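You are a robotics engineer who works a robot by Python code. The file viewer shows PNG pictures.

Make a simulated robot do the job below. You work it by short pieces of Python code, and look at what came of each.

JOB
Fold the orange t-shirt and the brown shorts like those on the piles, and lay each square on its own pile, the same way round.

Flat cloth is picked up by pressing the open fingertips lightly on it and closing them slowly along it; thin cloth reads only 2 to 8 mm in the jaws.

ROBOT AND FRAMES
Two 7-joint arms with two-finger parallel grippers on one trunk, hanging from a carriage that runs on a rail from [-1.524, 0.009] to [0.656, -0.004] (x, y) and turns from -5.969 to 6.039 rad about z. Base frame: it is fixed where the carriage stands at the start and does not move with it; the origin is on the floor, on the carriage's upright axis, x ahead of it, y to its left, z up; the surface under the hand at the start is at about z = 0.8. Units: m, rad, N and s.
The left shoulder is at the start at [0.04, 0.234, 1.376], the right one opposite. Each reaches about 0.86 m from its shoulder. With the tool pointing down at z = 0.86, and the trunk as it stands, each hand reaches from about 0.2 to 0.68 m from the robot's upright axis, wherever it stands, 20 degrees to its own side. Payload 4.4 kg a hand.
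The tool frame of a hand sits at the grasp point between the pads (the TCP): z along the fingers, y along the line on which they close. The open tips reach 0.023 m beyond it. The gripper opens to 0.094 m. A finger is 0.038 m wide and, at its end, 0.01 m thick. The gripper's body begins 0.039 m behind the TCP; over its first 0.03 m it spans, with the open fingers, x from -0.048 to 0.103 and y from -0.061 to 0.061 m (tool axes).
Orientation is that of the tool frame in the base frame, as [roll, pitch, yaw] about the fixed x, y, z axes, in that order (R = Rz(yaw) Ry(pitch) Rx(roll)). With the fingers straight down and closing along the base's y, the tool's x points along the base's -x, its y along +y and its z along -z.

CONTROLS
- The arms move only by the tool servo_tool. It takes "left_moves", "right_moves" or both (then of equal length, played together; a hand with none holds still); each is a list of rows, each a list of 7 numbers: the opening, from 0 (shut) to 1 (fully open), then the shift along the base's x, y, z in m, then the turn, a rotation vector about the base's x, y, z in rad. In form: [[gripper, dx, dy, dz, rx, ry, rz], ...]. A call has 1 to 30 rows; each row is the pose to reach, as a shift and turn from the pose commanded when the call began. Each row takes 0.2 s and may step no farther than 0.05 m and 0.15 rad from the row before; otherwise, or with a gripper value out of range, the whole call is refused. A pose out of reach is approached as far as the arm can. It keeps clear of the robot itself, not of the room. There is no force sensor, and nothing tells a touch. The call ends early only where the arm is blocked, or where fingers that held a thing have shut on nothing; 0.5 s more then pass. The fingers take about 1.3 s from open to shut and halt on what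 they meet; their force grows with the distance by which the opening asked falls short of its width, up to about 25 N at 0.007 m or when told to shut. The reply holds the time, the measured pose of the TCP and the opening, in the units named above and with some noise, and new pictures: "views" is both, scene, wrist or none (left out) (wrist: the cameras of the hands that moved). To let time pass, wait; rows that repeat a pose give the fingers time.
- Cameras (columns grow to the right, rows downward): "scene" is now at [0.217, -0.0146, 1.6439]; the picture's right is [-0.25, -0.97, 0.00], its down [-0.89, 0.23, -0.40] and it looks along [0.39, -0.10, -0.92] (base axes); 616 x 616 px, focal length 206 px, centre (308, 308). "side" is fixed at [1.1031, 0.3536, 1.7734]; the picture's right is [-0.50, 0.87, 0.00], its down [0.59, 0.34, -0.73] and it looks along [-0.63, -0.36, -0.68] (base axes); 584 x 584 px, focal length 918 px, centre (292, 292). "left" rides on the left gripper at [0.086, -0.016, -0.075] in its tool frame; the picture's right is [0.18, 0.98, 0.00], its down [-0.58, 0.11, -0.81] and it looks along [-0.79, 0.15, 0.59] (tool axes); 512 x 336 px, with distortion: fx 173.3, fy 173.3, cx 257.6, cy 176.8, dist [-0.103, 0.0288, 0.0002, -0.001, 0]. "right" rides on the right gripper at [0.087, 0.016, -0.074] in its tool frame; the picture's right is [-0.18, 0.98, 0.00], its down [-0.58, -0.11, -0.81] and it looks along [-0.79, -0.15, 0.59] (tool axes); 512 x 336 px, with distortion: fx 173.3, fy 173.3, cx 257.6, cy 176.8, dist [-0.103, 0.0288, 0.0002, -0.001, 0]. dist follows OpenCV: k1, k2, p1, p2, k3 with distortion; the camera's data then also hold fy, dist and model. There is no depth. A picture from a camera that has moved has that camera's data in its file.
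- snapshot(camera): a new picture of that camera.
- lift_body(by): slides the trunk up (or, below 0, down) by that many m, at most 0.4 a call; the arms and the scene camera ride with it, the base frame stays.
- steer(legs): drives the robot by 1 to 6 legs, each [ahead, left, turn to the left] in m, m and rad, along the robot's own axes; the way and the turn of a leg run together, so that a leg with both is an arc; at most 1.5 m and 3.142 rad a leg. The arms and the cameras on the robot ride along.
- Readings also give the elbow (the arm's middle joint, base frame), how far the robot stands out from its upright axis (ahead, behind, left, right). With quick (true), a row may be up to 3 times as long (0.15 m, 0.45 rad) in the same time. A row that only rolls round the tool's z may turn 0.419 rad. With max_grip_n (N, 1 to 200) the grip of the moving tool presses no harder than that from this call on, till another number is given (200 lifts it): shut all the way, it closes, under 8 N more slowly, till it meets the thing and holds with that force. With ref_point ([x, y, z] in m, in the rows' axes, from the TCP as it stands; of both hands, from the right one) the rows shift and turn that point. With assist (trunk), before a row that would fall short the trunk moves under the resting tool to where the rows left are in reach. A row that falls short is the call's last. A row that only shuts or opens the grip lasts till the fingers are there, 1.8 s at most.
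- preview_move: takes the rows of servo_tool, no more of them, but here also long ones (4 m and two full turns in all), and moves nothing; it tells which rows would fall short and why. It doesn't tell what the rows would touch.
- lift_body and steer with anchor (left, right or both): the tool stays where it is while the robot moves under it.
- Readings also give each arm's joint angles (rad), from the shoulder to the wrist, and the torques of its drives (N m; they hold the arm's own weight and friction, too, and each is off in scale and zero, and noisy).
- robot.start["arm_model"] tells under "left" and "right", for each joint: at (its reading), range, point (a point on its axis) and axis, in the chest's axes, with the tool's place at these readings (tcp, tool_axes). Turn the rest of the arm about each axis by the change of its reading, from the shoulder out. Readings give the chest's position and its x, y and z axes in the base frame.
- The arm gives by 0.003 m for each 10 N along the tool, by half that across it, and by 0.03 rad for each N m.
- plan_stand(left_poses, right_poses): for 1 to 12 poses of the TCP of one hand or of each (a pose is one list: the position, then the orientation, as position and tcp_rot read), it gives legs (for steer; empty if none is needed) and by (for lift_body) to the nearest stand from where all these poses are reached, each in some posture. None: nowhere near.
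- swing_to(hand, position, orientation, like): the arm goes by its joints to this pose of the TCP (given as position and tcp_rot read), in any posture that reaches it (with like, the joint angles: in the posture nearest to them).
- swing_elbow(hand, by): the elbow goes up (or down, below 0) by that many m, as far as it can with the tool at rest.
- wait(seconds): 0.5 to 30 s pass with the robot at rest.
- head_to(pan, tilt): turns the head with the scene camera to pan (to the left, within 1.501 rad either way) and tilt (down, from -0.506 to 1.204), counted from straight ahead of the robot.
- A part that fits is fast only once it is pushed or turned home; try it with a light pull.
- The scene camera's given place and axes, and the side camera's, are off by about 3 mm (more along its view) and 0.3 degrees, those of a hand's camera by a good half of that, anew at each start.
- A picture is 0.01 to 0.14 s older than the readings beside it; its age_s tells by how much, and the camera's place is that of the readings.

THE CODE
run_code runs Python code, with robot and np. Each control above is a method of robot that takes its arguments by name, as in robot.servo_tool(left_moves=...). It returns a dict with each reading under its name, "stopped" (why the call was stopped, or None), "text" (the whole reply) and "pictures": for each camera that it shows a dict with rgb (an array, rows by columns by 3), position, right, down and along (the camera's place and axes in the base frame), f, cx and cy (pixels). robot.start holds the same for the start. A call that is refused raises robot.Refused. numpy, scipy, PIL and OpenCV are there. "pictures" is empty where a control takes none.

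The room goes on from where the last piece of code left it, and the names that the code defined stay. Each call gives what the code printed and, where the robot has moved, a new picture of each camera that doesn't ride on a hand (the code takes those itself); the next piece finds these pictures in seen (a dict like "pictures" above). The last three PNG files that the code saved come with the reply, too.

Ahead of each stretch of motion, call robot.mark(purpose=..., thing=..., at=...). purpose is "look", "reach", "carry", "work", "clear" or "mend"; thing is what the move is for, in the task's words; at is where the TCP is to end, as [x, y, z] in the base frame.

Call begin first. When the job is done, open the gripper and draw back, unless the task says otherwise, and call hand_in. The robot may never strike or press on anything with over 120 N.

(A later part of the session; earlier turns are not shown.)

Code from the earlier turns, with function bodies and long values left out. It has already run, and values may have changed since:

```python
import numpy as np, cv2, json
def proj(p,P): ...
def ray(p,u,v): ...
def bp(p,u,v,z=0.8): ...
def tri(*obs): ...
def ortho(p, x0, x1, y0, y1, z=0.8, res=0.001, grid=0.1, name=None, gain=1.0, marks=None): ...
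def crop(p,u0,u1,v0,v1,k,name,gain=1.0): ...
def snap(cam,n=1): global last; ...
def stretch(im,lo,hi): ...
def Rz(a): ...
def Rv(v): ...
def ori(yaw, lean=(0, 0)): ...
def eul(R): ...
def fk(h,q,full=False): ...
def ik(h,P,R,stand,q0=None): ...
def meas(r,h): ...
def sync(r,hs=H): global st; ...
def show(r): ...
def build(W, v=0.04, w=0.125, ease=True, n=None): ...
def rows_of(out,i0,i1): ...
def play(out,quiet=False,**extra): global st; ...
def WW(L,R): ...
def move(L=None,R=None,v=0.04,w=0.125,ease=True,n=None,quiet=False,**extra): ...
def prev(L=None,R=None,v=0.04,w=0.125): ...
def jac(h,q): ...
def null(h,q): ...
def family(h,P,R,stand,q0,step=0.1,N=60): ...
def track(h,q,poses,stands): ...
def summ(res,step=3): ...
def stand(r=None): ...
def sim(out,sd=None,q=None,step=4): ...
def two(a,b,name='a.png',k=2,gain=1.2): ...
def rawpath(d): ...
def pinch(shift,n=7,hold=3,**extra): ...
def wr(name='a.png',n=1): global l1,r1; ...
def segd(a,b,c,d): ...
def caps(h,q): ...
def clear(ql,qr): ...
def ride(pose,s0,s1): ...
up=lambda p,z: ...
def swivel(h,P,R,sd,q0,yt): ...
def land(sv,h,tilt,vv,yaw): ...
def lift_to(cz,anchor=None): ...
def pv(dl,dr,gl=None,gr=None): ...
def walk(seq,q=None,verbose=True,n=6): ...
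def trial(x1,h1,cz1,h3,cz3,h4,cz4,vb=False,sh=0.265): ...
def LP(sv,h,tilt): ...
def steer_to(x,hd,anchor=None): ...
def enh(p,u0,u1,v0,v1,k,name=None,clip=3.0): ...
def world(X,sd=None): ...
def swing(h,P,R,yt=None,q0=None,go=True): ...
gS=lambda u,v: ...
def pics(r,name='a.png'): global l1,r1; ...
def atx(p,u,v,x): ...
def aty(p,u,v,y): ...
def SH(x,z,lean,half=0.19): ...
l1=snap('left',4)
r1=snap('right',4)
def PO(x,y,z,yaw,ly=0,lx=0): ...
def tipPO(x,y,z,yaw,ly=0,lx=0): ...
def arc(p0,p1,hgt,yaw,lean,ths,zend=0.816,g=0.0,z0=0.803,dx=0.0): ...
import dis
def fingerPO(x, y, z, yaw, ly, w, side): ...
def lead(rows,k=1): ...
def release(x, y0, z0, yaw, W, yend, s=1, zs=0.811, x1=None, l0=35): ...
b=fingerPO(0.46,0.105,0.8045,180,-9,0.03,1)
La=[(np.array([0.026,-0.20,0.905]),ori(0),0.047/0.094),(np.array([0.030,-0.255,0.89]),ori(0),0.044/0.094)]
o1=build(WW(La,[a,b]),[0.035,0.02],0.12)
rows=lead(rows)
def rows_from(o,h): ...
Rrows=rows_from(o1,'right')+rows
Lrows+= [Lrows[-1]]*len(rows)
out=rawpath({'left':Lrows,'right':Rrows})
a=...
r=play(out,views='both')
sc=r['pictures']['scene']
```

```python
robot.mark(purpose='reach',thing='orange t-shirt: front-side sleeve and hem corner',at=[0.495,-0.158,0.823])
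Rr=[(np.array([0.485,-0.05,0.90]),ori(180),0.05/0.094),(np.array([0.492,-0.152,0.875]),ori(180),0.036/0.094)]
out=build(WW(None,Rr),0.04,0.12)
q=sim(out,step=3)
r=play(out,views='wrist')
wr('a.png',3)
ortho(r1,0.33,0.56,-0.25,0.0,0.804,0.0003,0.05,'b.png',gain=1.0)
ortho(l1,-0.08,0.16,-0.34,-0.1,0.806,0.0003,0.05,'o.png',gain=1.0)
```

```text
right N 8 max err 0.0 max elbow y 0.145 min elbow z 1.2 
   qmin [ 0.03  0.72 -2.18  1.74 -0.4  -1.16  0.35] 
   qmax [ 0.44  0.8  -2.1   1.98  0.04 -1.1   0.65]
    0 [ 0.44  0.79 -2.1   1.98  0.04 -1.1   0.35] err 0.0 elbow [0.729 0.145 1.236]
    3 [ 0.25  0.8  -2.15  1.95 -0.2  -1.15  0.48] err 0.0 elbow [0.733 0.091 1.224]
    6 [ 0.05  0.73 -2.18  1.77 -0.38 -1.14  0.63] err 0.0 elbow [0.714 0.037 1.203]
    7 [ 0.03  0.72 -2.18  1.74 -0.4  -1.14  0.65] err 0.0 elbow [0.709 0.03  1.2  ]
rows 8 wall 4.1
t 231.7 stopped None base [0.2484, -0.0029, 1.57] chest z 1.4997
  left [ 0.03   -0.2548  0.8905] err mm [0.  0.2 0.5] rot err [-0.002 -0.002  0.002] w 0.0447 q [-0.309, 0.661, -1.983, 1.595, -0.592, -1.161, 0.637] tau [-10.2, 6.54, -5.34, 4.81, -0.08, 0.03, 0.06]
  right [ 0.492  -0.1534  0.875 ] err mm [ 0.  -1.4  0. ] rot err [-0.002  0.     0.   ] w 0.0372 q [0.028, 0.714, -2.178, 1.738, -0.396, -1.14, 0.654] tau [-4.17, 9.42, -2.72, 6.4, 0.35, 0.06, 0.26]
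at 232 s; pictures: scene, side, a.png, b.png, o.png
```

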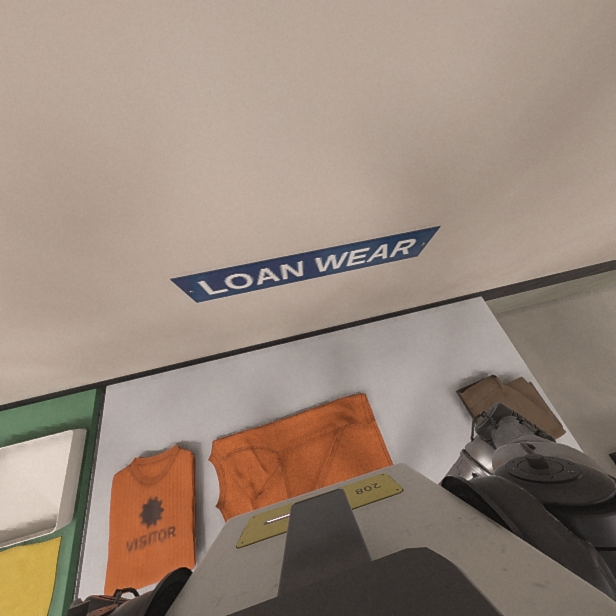

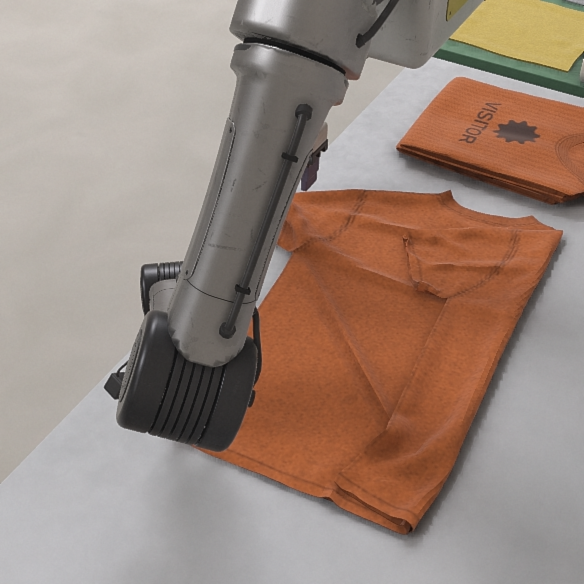

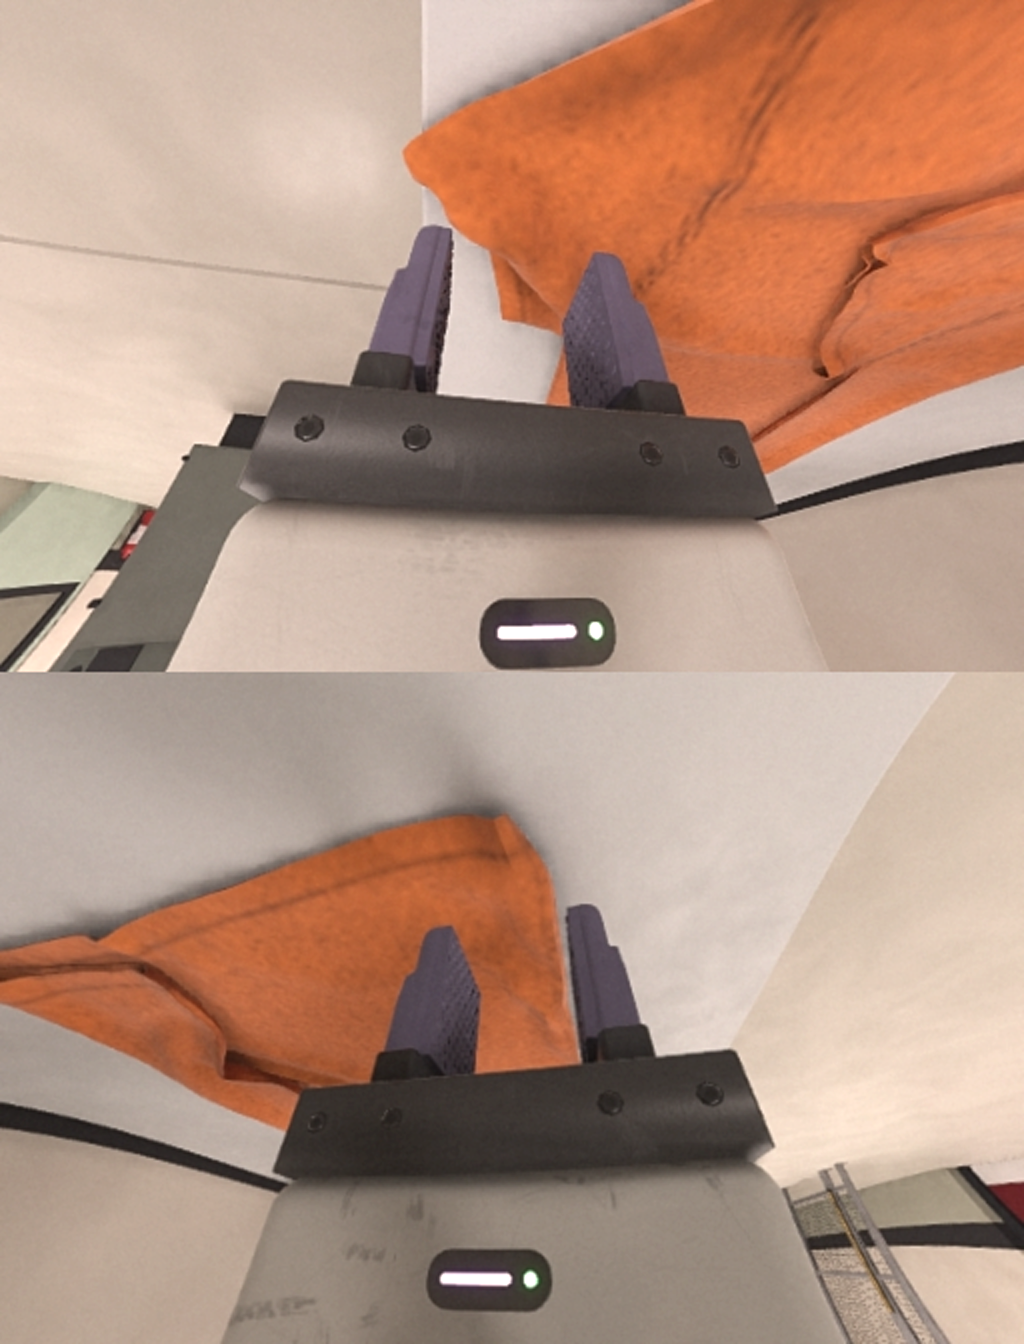

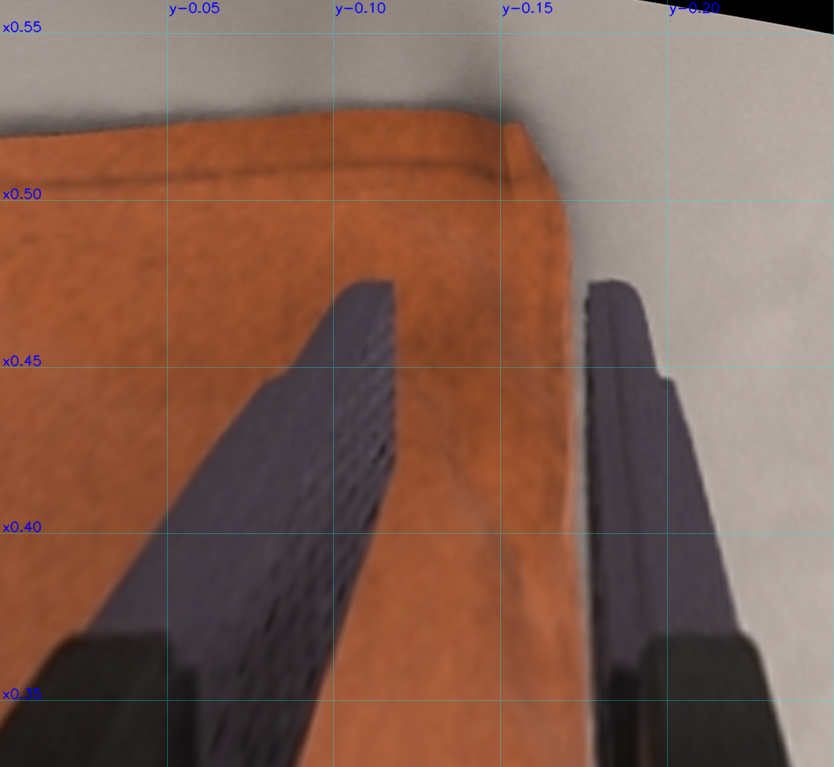

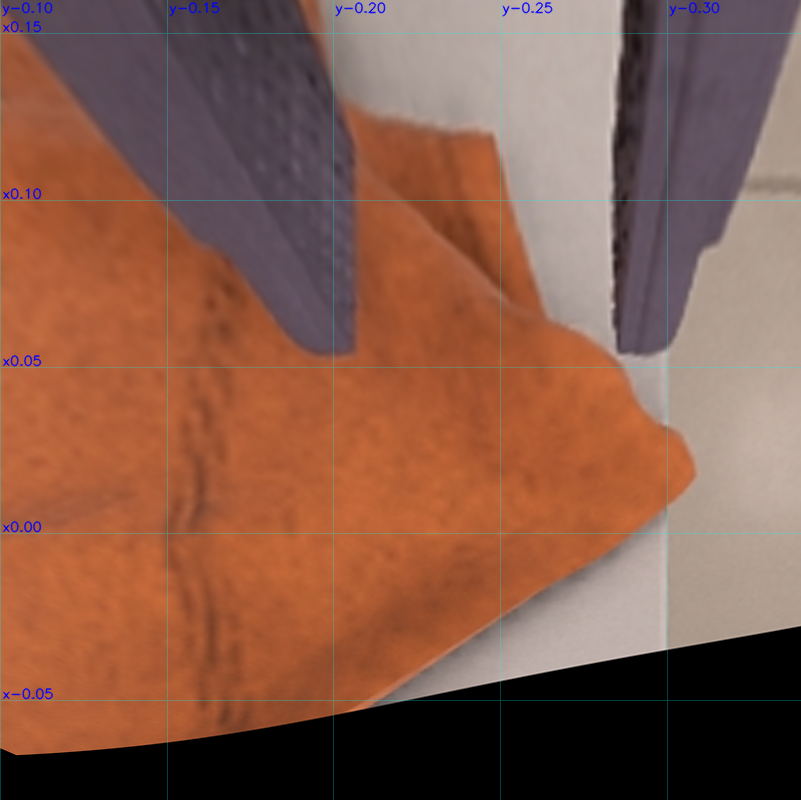

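```python
robot.mark(purpose='reach',thing='orange t-shirt: front-side sleeve and hem corner',at=[0.497,-0.157,0.823])
L=[(np.array([0.032,-0.267,0.845]),ori(0),0.044/0.094),(np.array([0.032,-0.268,0.8235]),ori(0),0.044/0.094)]
Rr=[(np.array([0.497,-0.157,0.843]),ori(180),0.037/0.094),(np.array([0.497,-0.157,0.823]),ori(180),0.037/0.094)]
r=move(L,Rr,v=[0.025,0.012])
robot.mark(purpose='work',thing='orange t-shirt: front-side edge',at=[0.497,-0.143,0.8235])
r=pinch({'left':[0,0.016,0.0005],'right':[0,0.014,0.0005]},views='wrist')
wr('a.png')
```

```text
rows 6 wall 14.5
t 233.2 stopped None base [0.2484, -0.0029, 1.57] chest z 1.5006
  left [ 0.0323 -0.2682  0.826 ] err mm [ 0.3 -0.2  2.5] rot err [-0.    -0.003  0.002] w 0.0447 q [-0.319, 0.532, -1.967, 1.292, -0.602, -1.004, 0.738] tau [-9.05, 5.7, -3.8, 3.51, -0.07, 0.19, 0.15]
  right [ 0.497  -0.1588  0.8259] err mm [ 0.  -1.8  2.9] rot err [ 0.    -0.002  0.   ] w 0.0374 q [-0.009, 0.642, -2.145, 1.529, -0.403, -1.012, 0.703] tau [-3.94, 7.63, -1.35, 4.0, 0.31, 0.33, 0.33]
rows 10 wall 63.2
t 235.2 stopped None base [0.2484, -0.0029, 1.57] chest z 1.4998
  left [ 0.0329 -0.254   0.8267] err mm [ 0.9 -2.   2.7] rot err [-0.002 -0.005  0.002] w 0.0083 q [-0.297, 0.553, -1.958, 1.339, -0.578, -1.005, 0.705] tau [-7.59, 5.6, -3.03, 3.5, -0.14, -0.18, 0.1]
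  right [ 0.497  -0.1474  0.826 ] err mm [ 0.  -4.4  2.5] rot err [-0.006 -0.002 -0.   ] w 0.0057 q [0.026, 0.649, -2.157, 1.553, -0.374, -1.011, 0.691] tau [-1.28, 8.77, -0.75, 3.72, 0.01, -0.14, 0.29]
at 235 s; pictures: scene, side, a.png
```

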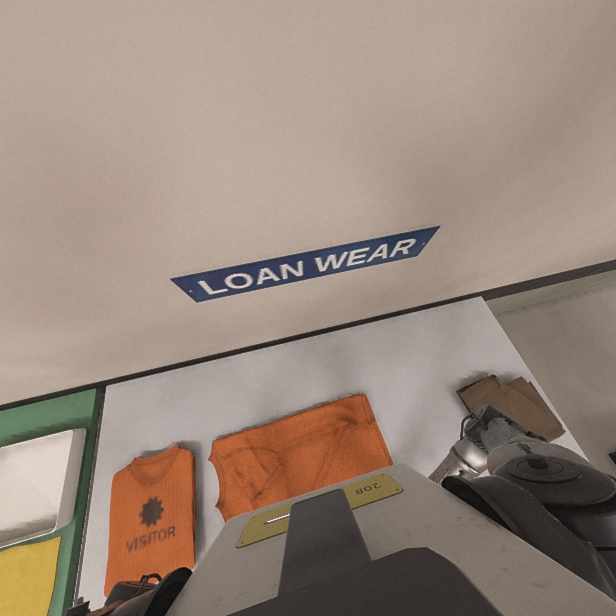

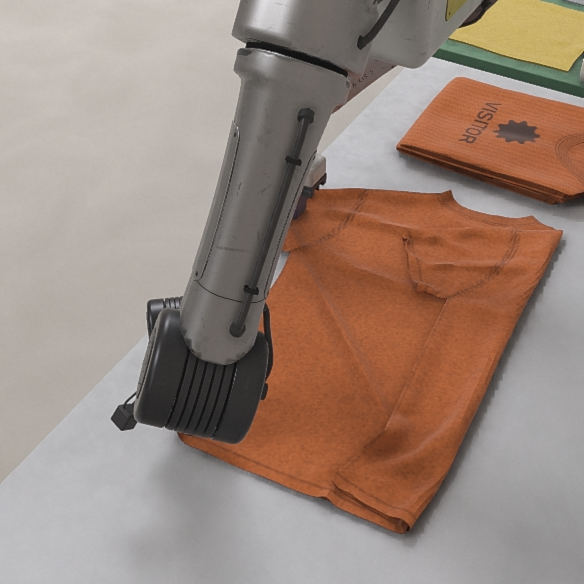

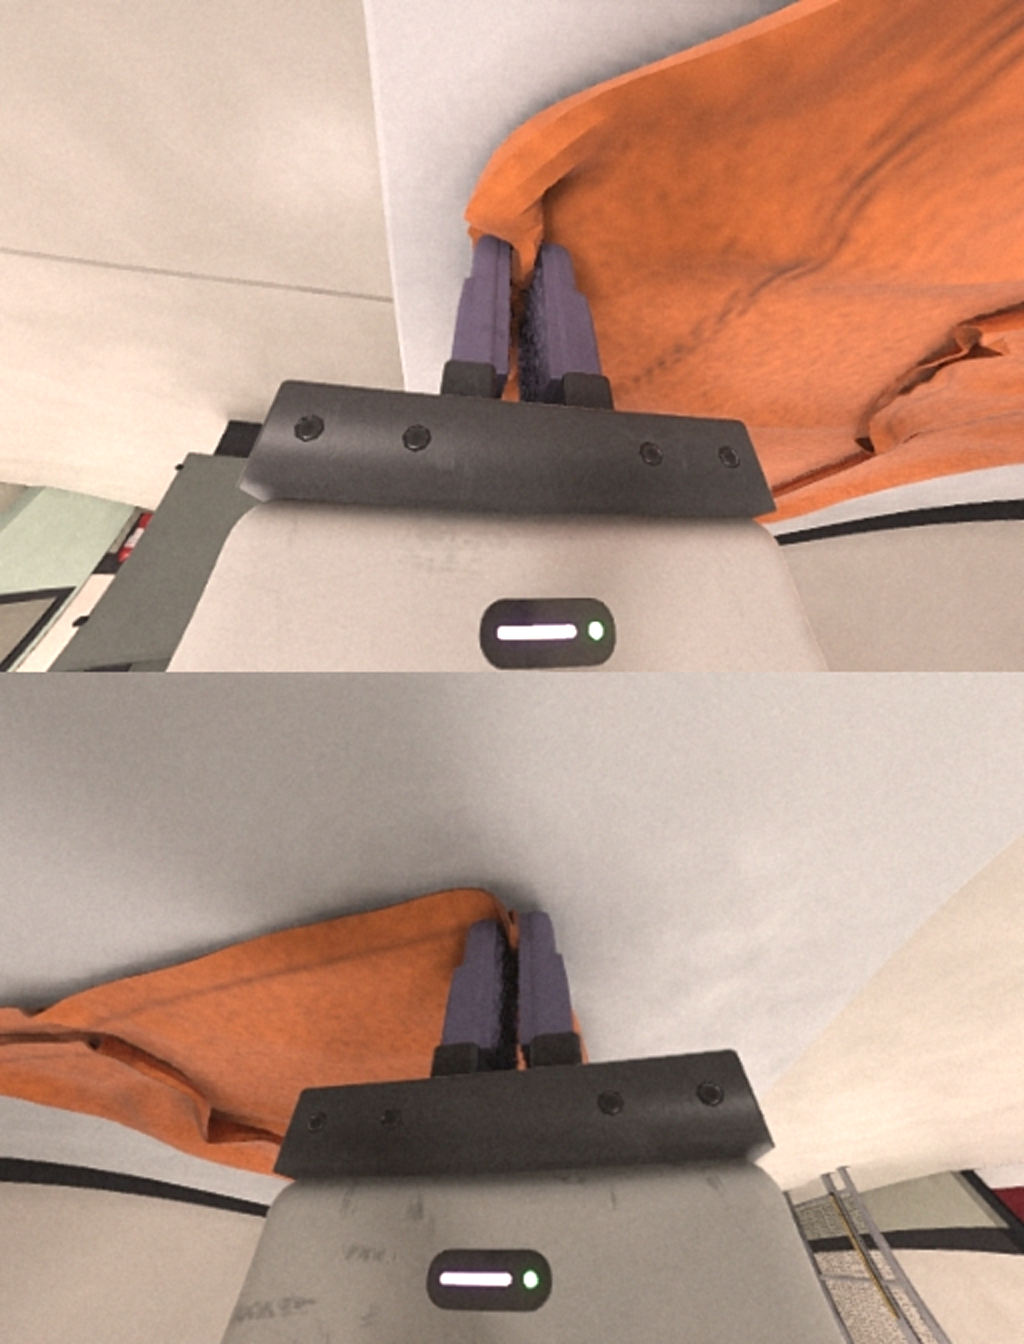

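```python
robot.mark(purpose='work',thing='orange t-shirt: fold the front-side strip over',at=[0.023,0.022,0.84])
ths=[15,30,45,60,75,90,105,120,135,150,165,180]
L=arc((0.032,-0.251),(0.022,0.009),0.108,0,-35,ths,dx=-0.002,zend=0.821)
Rr=arc((0.497,-0.143),(0.499,-0.066),0.030,180,-35,ths,dx=0.003,zend=0.816)
out=build(WW(L,Rr),0.026,0.1)
q=sim(out,step=4)
print(clear(q['left'],q['right']))
```

```text
left N 17 max err 0.0001 max elbow y 0.142 min elbow z 1.186 
   qmin [-0.29  0.57 -1.98  1.39 -0.55 -1.13 -0.37] 
   qmax [ 0.39  0.87 -1.92  2.06  0.98 -0.93  0.67]
    0 [-0.29  0.57 -1.96  1.39 -0.55 -1.02  0.67] err 0.0 elbow [-0.164 -0.066  1.186]
    4 [-0.14  0.76 -1.98  1.84 -0.24 -1.11  0.41] err 0.0 elbow [-0.224 -0.013  1.214]
    8 [ 0.11  0.86 -1.96  2.06  0.21 -1.12  0.16] err 0.0 elbow [-0.252  0.058  1.235]
    12 [ 0.35  0.82 -1.93  1.91  0.76 -1.03 -0.15] err 0.0 elbow [-0.239  0.126  1.236]
    16 [ 0.37  0.69 -1.92  1.61  0.98 -0.93 -0.37] err 0.0 elbow [-0.202  0.142  1.21 ]
right N 17 max err 0.0003 max elbow y 0.182 min elbow z 1.187 
   qmin [ 0.04  0.58 -2.41  1.57 -0.35 -1.    0.01] 
   qmax [ 0.53  0.72 -2.16  1.77  0.85 -0.62  0.68]
    0 [ 0.04  0.66 -2.16  1.57 -0.35 -1.    0.68] err 0.0 elbow [0.691 0.035 1.187]
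    4 [ 0.17  0.71 -2.21  1.71 -0.08 -0.92  0.51] err 0.0 elbow [0.709 0.073 1.201]
    8 [ 0.34  0.71 -2.27  1.77  0.26 -0.83  0.34] err 0.0 elbow [0.71  0.119 1.211]
    12 [ 0.5   0.64 -2.37  1.7   0.68 -0.69  0.12] err 0.0 elbow [0.689 0.17  1.214]
    16 [ 0.52  0.58 -2.41  1.61  0.85 -0.62  0.01] err 0.0 elbow [0.671 0.182 1.207]
(0.349, 0.262)
at 235 s; pictures: none, as the robot has not moved
```

```python
r=play(out,views='wrist')
wr('a.png')
s=snap('side',2)
enh(s,200,584,160,560,3,'b.png',2.0)
```

```text
rows 17 wall 115.3
t 239.2 stopped None base [0.2484, -0.0029, 1.57] chest z 1.5
  left [0.0222 0.0228 0.8403] err mm [0.2 0.6 0.5] rot err [0.001 0.    0.002] w 0.0075 q [0.379, 0.691, -1.922, 1.606, 0.979, -0.925, -0.368] tau [3.07, 7.8, -0.94, 4.7, 0.28, -0.25, 0.11]
  right [ 0.4989 -0.0536  0.8345] err mm [-0.1 -0.8 -0.3] rot err [ 0.     0.003 -0.002] w 0.0027 q [0.384, 0.677, -2.159, 1.604, 0.846, -0.74, -0.168] tau [2.77, 9.26, -0.09, 5.74, 0.56, -0.2, 0.36]
at 239 s; pictures: scene, side, a.png, b.png
```

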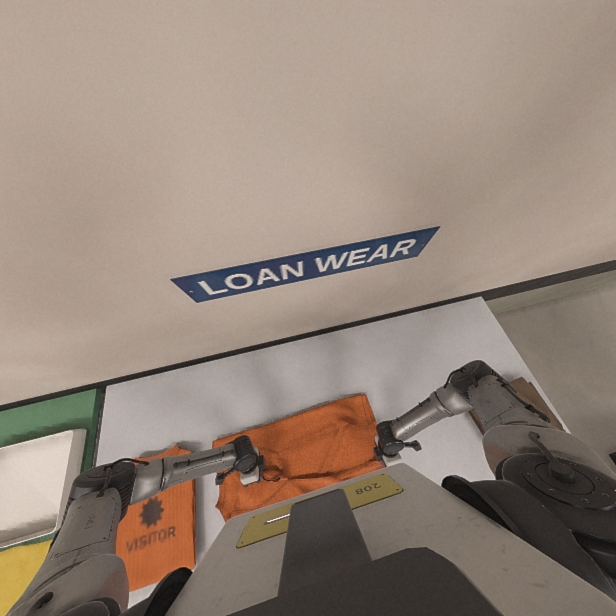

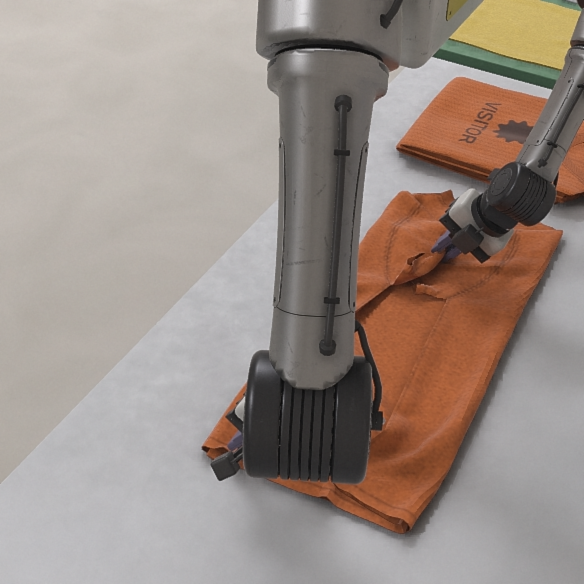

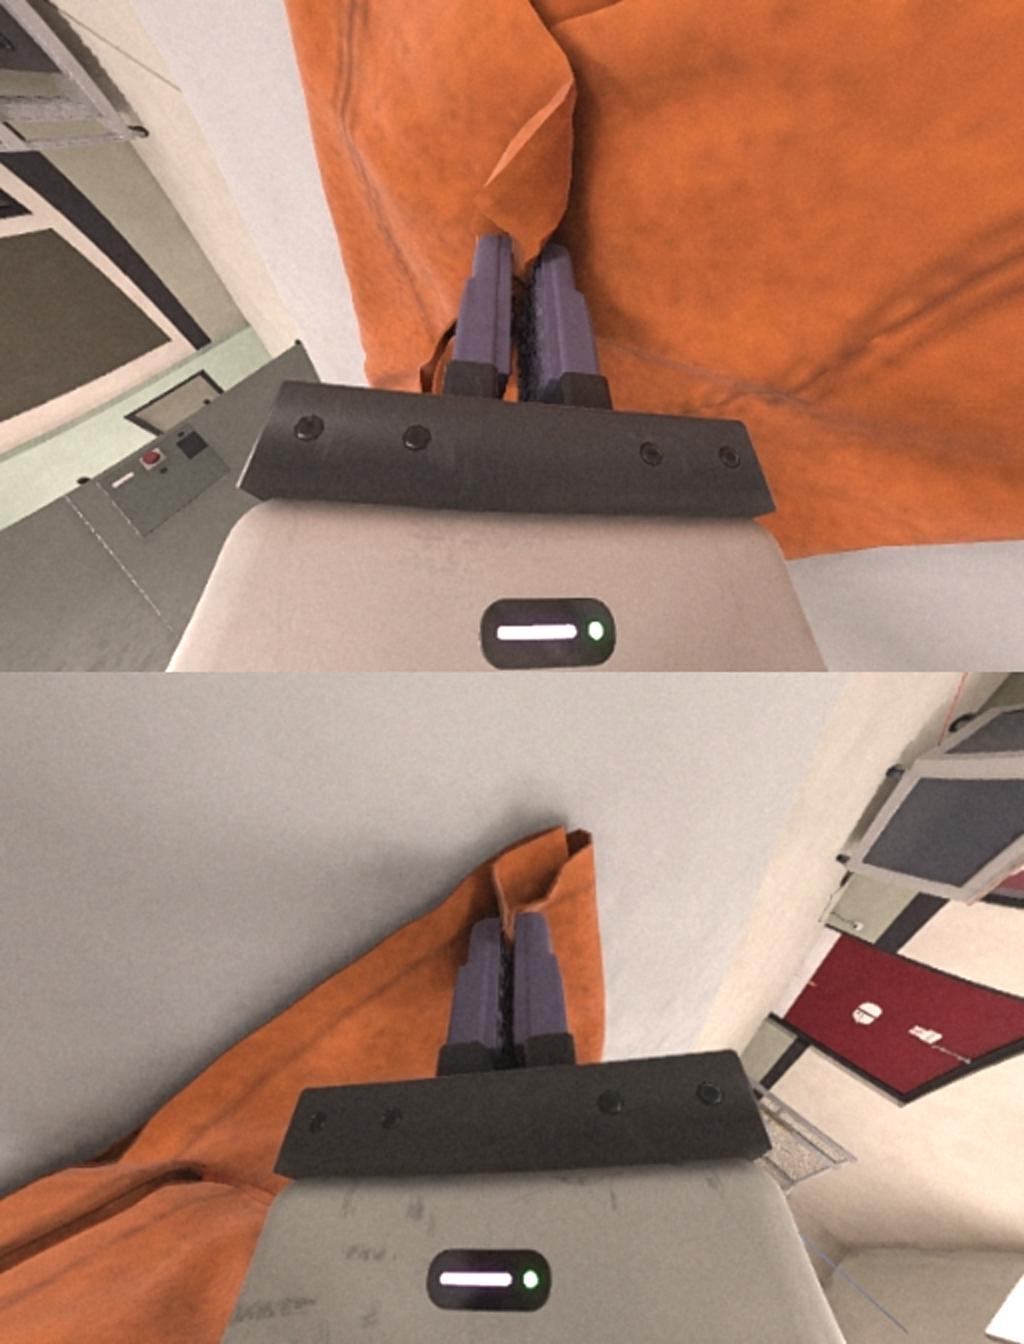

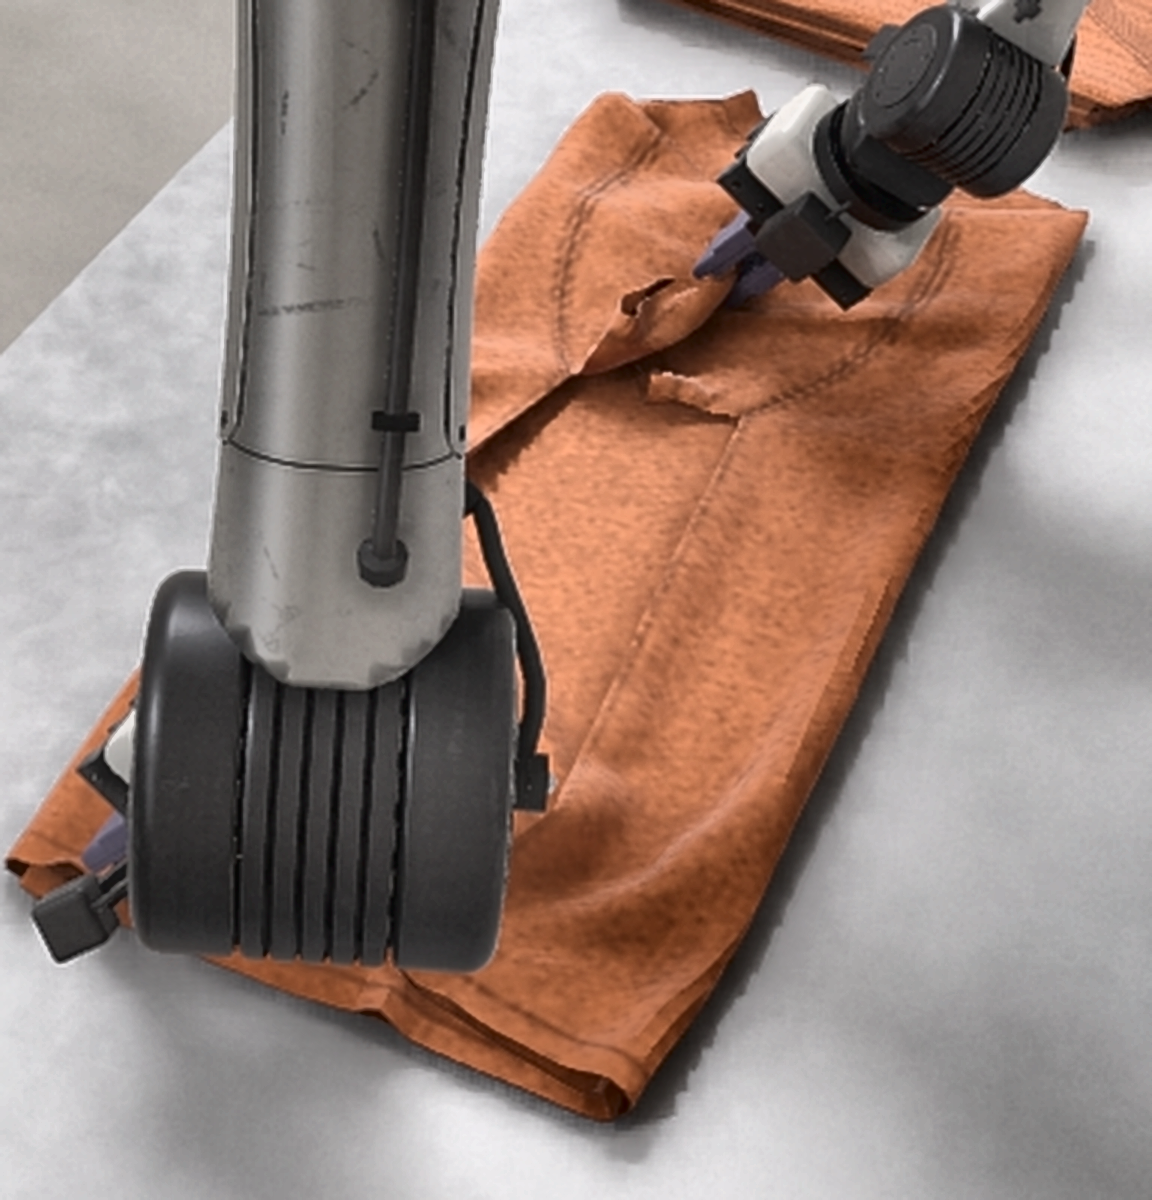

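```python
wr('a.png',2)
ortho(r1,0.25,0.57,-0.2,0.1,0.808,0.0004,0.05,'b.png',gain=1.0)
ortho(s,-0.2,0.56,-0.2,0.22,0.808,0.0008,0.05,'o.png',gain=1.0)
sc=snap('scene',3)
ortho(sc,-0.2,0.56,-0.2,0.22,0.808,0.0008,0.05,'c.png',gain=1.0)
for u,v in [(203,448),(403,192),(386,208),(407,533),(562,231)]:
    print(np.round(bp(s,u,v,0.808),3))
```

```text
[ 0.526 -0.112  0.808]
[-0.105 -0.12   0.808]
[-0.05  -0.126  0.808]
[0.509 0.171 0.808]
[-0.139  0.153  0.808]
at 239 s; pictures: b.png, o.png, c.png
```

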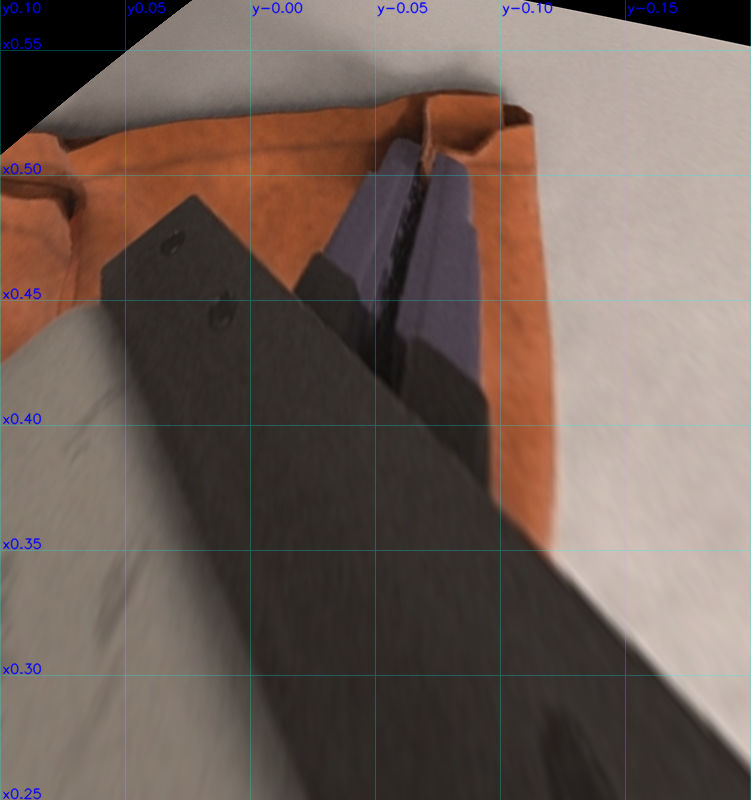

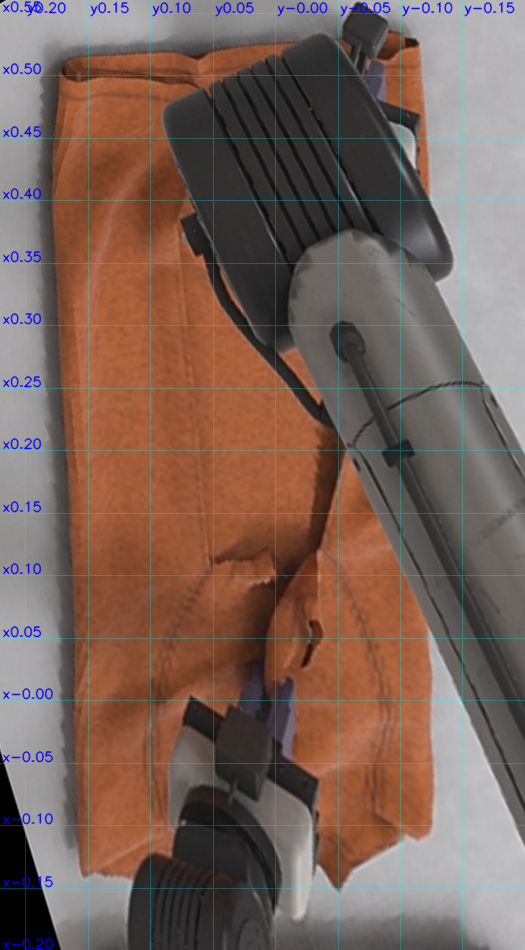

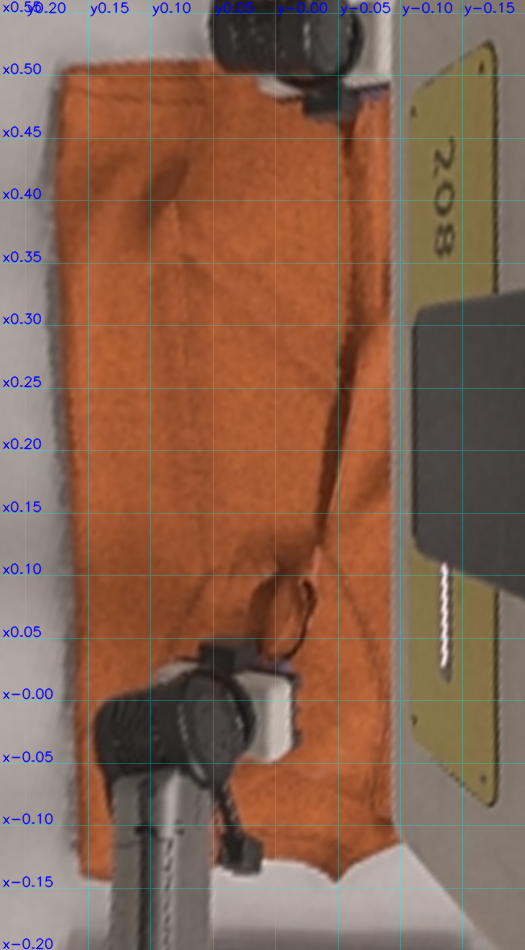

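```python
robot.mark(purpose='work',thing='orange t-shirt: draw the front strip to width and let go',at=[0.02,0.14,0.91])
L0=[tipPO(0.022,y,z,0,-35)+(0.0,) for y,z in [(0.011,0.823),(0.014,0.824),(0.016,0.823),(0.017,0.821)]]
R0=[tipPO(0.500,y,z,180,-35)+(0.0,) for y,z in [(-0.062,0.820),(-0.054,0.823),(-0.046,0.820),(-0.043,0.815)]]
L=L0+release(0.022,0.017,0.821,0,0.058,0.075,s=-1,x1=0.022,zs=0.8145)
rows=[]
for w,ly,dy,dz in [(0.004,35,0,0),(0.014,35,0.001,0.0),(0.024,35,0.004,0.0),(0.028,35,0.010,0.001),(0.028,34,0.018,0.003),(0.028,32,0.028,0.008),(0.028,28,0.038,0.018),(0.028,22,0.046,0.032),(0.028,15,0.05,0.045),(0.028,8,0.052,0.055),(0.028,2,0.053,0.06)]:
    rows.append(fingerPO(0.500,-0.041+dy,0.814+dz,180,-ly,w,1))
rows=lead(rows)
Rr=R0+rows; Rr+= [Rr[-1]]*(len(L)-len(Rr))
out=rawpath({'left':L,'right':Rr})
q=sim(out,step=7)
r=play(out,views='both')
wr('a.png',2)
s=snap('side',2)
ortho(s,-0.2,0.56,-0.2,0.22,0.808,0.0008,0.05,'o.png',gain=1.0)
ortho(r['pictures']['scene'],-0.2,0.56,-0.2,0.22,0.808,0.0008,0.05,'c.png',gain=1.0)
```

```text
Traceback (most recent call last):
  File "code96", line 4, in <module>
    L=L0+release(0.022,0.017,0.821,0,0.058,0.075,s=-1,x1=0.022,zs=0.8145)
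         ~~~~~~~^^^^^^^^^^^^^^^^^^^^^^^^^^^^^^^^^^^^^^^^^^^^^^^^^^^^^^^^^
  File "code85", line 13, in release
    rows.append(fingerPO(x,y0-s*0.002,z0+dz,yaw,s*ly,w,-s))
                ~~~~~~~~^^^^^^^^^^^^^^^^^^^^^^^^^^^^^^^^^^
  File "code85", line 3, in fingerPO
    R=ori(yaw,(0,ly)); c=np.array([0,np.cos(D(ly)),np.sin(D(ly))])
  File "code4", line 11, in ori
    return Rv([D(lean[1]),-D(lean[0]),0])@Rz(D(yaw))@R0
           ~~~~~~~~~~~~~~~~~~~~~~~~~~~~~~~~~~~~~~~~~^~~
ValueError: setting an array element with a sequence. The requested array has an inhomogeneous shape after 2 dimensions. The detected shape was (4, 3) + inhomogeneous part.
at 239 s; pictures: none, as the robot has not moved
```

```python
Rpre=R0; Lpre=L0
R0=np.diag([-1.,1.,-1.])
import types
names=set()
def coll(c):
    for ins in dis.get_instructions(c):
        if ins.opname=='LOAD_GLOBAL': names.add(ins.argval)
    for k in c.co_consts:
        if isinstance(k,types.CodeType): coll(k)
use={}
for k,f in list(globals().items()):
    if isinstance(f,types.FunctionType) and k!='coll':
        names=set(); coll(f.__code__)
        for n_ in names:
            if n_ in globals() and not isinstance(globals()[n_],(types.FunctionType,types.ModuleType,type)): use.setdefault(n_,[]).append(k)
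for k,v_ in use.items(): print(k,type(globals()[k]).__name__,v_)
print(ori(0),ori(180,(0,35))[:,2])
```

```text
robot Robot ['snap', 'play', 'prev', 'steer_to', 'lift_to', 'pv', 'swing']
D ufunc ['ori', 'arc', 'land', 'trial', 'steer_to', 'fingerPO']
R0 ndarray ['ori']
AM dict ['fk', 'ik', 'family']
cmd dict ['sync', 'show', 'build', 'rows_of', 'play', 'pinch', 'trial']
H tuple ['show', 'walk']
grip dict ['build', 'play', 'pinch', 'pv']
st dict ['stand', 'sim', 'walk', 'swing']
l1 dict ['wr', 'pics']
r1 dict ['wr', 'pics']
C ndarray ['land']
v2 ndarray ['land']
u2 ndarray ['land']
gR tuple ['trial']
gL tuple ['trial']
sd dict ['T']
sd1 dict ['gS']
yc float ['SH']
[[-1.  0.  0.]
 [ 0.  1.  0.]
 [ 0.  0. -1.]] [ 0.          0.57357644 -0.81915204]
at 239 s; pictures: none, as the robot has not moved
```

```python
robot.mark(purpose='work',thing='orange t-shirt: draw the front strip to width and let go',at=[0.02,0.14,0.91])
L=Lpre+release(0.022,0.017,0.821,0,0.058,0.075,s=-1,x1=0.022,zs=0.8145)
rows=[]
for w,ly,dy,dz in [(0.004,35,0,0),(0.014,35,0.001,0.0),(0.024,35,0.004,0.0),(0.028,35,0.010,0.001),(0.028,34,0.018,0.003),(0.028,32,0.028,0.008),(0.028,28,0.038,0.018),(0.028,22,0.046,0.032),(0.028,15,0.05,0.045),(0.028,8,0.052,0.055),(0.028,2,0.053,0.06)]:
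    rows.append(fingerPO(0.500,-0.041+dy,0.814+dz,180,-ly,w,1))
rows=lead(rows)
Rr=Rpre+rows; Rr+= [Rr[-1]]*(len(L)-len(Rr))
for a,b in zip(L,Rr): print(np.round(a[0],3),round(a[2],2),np.round(a[1][:,2],2),np.round(b[0],3),round(b[2],2),np.round(b[1][:,2],2))
out=rawpath({'left':L,'right':Rr})
q=sim(out,step=7)
```

```text
[0.022 0.024 0.842] 0.0 [ 0.   -0.57 -0.82] [ 0.5   -0.049  0.839] 0.0 [ 0.   -0.57 -0.82]
[0.022 0.027 0.843] 0.0 [ 0.   -0.57 -0.82] [ 0.5   -0.041  0.842] 0.0 [ 0.   -0.57 -0.82]
[0.022 0.029 0.842] 0.0 [ 0.   -0.57 -0.82] [ 0.5   -0.033  0.839] 0.0 [ 0.   -0.57 -0.82]
[0.022 0.03  0.84 ] 0.0 [ 0.   -0.57 -0.82] [ 0.5   -0.03   0.834] 0.0 [ 0.   -0.57 -0.82]
[0.022 0.031 0.841] 0.17 [ 0.   -0.57 -0.82] [ 0.5   -0.029  0.834] 0.15 [ 0.   -0.57 -0.82]
[0.022 0.026 0.845] 0.32 [ 0.   -0.57 -0.82] [ 0.5   -0.033  0.837] 0.26 [ 0.   -0.57 -0.82]
[0.022 0.018 0.85 ] 0.47 [ 0.   -0.53 -0.85] [ 0.5   -0.034  0.84 ] 0.3 [ 0.   -0.57 -0.82]
[0.022 0.009 0.854] 0.62 [ 0.   -0.44 -0.9 ] [ 0.5   -0.029  0.842] 0.3 [ 0.   -0.57 -0.82]
[ 0.022 -0.001  0.855] 0.62 [ 0.   -0.33 -0.95] [ 0.5   -0.022  0.844] 0.3 [ 0.   -0.56 -0.83]
[ 0.022 -0.005  0.852] 0.62 [ 0.   -0.19 -0.98] [ 0.5   -0.013  0.849] 0.3 [ 0.   -0.53 -0.85]
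[ 0.022 -0.008  0.848] 0.62 [ 0.   -0.05 -1.  ] [ 0.5   -0.005  0.859] 0.3 [ 0.   -0.47 -0.88]
[ 0.022 -0.011  0.842] 0.62 [ 0.    0.07 -1.  ] [0.5   0.001 0.873] 0.3 [ 0.   -0.37 -0.93]
[ 0.022 -0.008  0.842] 0.62 [ 0.    0.17 -0.98] [0.5   0.001 0.885] 0.3 [ 0.   -0.26 -0.97]
[0.022 0.01  0.842] 0.62 [ 0.    0.17 -0.98] [0.5   0.    0.894] 0.3 [ 0.   -0.14 -0.99]
[0.022 0.028 0.842] 0.62 [ 0.    0.17 -0.98] [ 0.5   -0.001  0.897] 0.3 [ 0.   -0.03 -1.  ]
[0.022 0.046 0.842] 0.62 [ 0.    0.17 -0.98] [ 0.5   -0.001  0.897] 0.3 [ 0.   -0.03 -1.  ]
[0.022 0.064 0.842] 0.62 [ 0.    0.17 -0.98] [ 0.5   -0.001  0.897] 0.3 [ 0.   -0.03 -1.  ]
[0.022 0.082 0.842] 0.62 [ 0.    0.17 -0.98] [ 0.5   -0.001  0.897] 0.3 [ 0.   -0.03 -1.  ]
[0.022 0.1   0.842] 0.62 [ 0.    0.17 -0.98] [ 0.5   -0.001  0.897] 0.3 [ 0.   -0.03 -1.  ]
[0.022 0.113 0.856] 0.62 [ 0.    0.14 -0.99] [ 0.5   -0.001  0.897] 0.3 [ 0.   -0.03 -1.  ]
[0.022 0.127 0.884] 0.62 [ 0.    0.07 -1.  ] [ 0.5   -0.001  0.897] 0.3 [ 0.   -0.03 -1.  ]
[0.022 0.139 0.912] 0.62 [ 0.  0. -1.] [ 0.5   -0.001  0.897] 0.3 [ 0.   -0.03 -1.  ]
left N 22 max err 0.0003 max elbow y 0.147 min elbow z 1.207 
   qmin [ 0.02  0.69 -1.93  1.6  -0.37 -1.09 -0.38] 
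   qmax [ 0.4   0.87 -1.78  1.99  0.99 -0.93  0.38]
    0 [ 0.38  0.69 -1.92  1.61  0.98 -0.93 -0.36] err 0.0 elbow [-0.202  0.144  1.211]
    7 [ 0.33  0.75 -1.92  1.74  0.67 -0.93 -0.15] err 0.0 elbow [-0.218  0.125  1.217]
    14 [ 0.09  0.77 -1.81  1.74 -0.29 -1.03  0.33] err 0.0 elbow [-0.224  0.059  1.209]
    21 [ 0.4   0.87 -1.79  1.99  0.26 -1.09  0.03] err 0.0 elbow [-0.252  0.138  1.253]
right N 22 max err 0.0002 max elbow y 0.156 min elbow z 1.211 
   qmin [ 0.28  0.68 -2.16  1.6  -0.06 -1.05 -0.22] 
   qmax [ 0.45  0.88 -2.03  1.96  0.91 -0.75  0.32]
    0 [ 0.39  0.69 -2.16  1.62  0.85 -0.75 -0.17] err 0.0 elbow [0.7   0.141 1.211]
    7 [ 0.43  0.69 -2.16  1.63  0.9  -0.76 -0.2 ] err 0.0 elbow [0.702 0.152 1.216]
    14 [ 0.28  0.88 -2.03  1.96 -0.06 -1.05  0.32] err 0.0 elbow [0.753 0.097 1.245]
    21 [ 0.28  0.88 -2.03  1.96 -0.06 -1.05  0.32] err 0.0 elbow [0.753 0.097 1.245]
at 239 s; pictures: none, as the robot has not moved
```

```python
r=play(out,views='both')
wr('a.png',2)
s=snap('side',2)
ortho(s,-0.2,0.56,-0.2,0.22,0.808,0.0008,0.05,'o.png',gain=1.0)
ortho(r['pictures']['scene'],-0.2,0.56,-0.2,0.22,0.808,0.0008,0.05,'c.png',gain=1.0)
```

```text
rows 22 wall 119.1
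t 244.4 stopped None base [0.2484, -0.0029, 1.57] chest z 1.4996
  left [0.0214 0.1394 0.9128] err mm [-0.6  0.4  0.3] rot err [-0.002 -0.002  0.002] w 0.0578 q [0.394, 0.874, -1.777, 1.984, 0.267, -1.082, 0.009] tau [4.41, 8.07, 0.66, 5.67, -0.09, -0.07, 0.08]
  right [ 0.5002 -0.0021  0.8975] err mm [ 0.2 -0.9  0. ] rot err [ 0.001 -0.    -0.002] w 0.0275 q [0.274, 0.874, -2.033, 1.967, -0.065, -1.056, 0.326] tau [1.54, 10.19, -0.35, 6.52, 0.39, -0.07, 0.29]
at 244 s; pictures: scene, side, a.png, o.png, c.png
```

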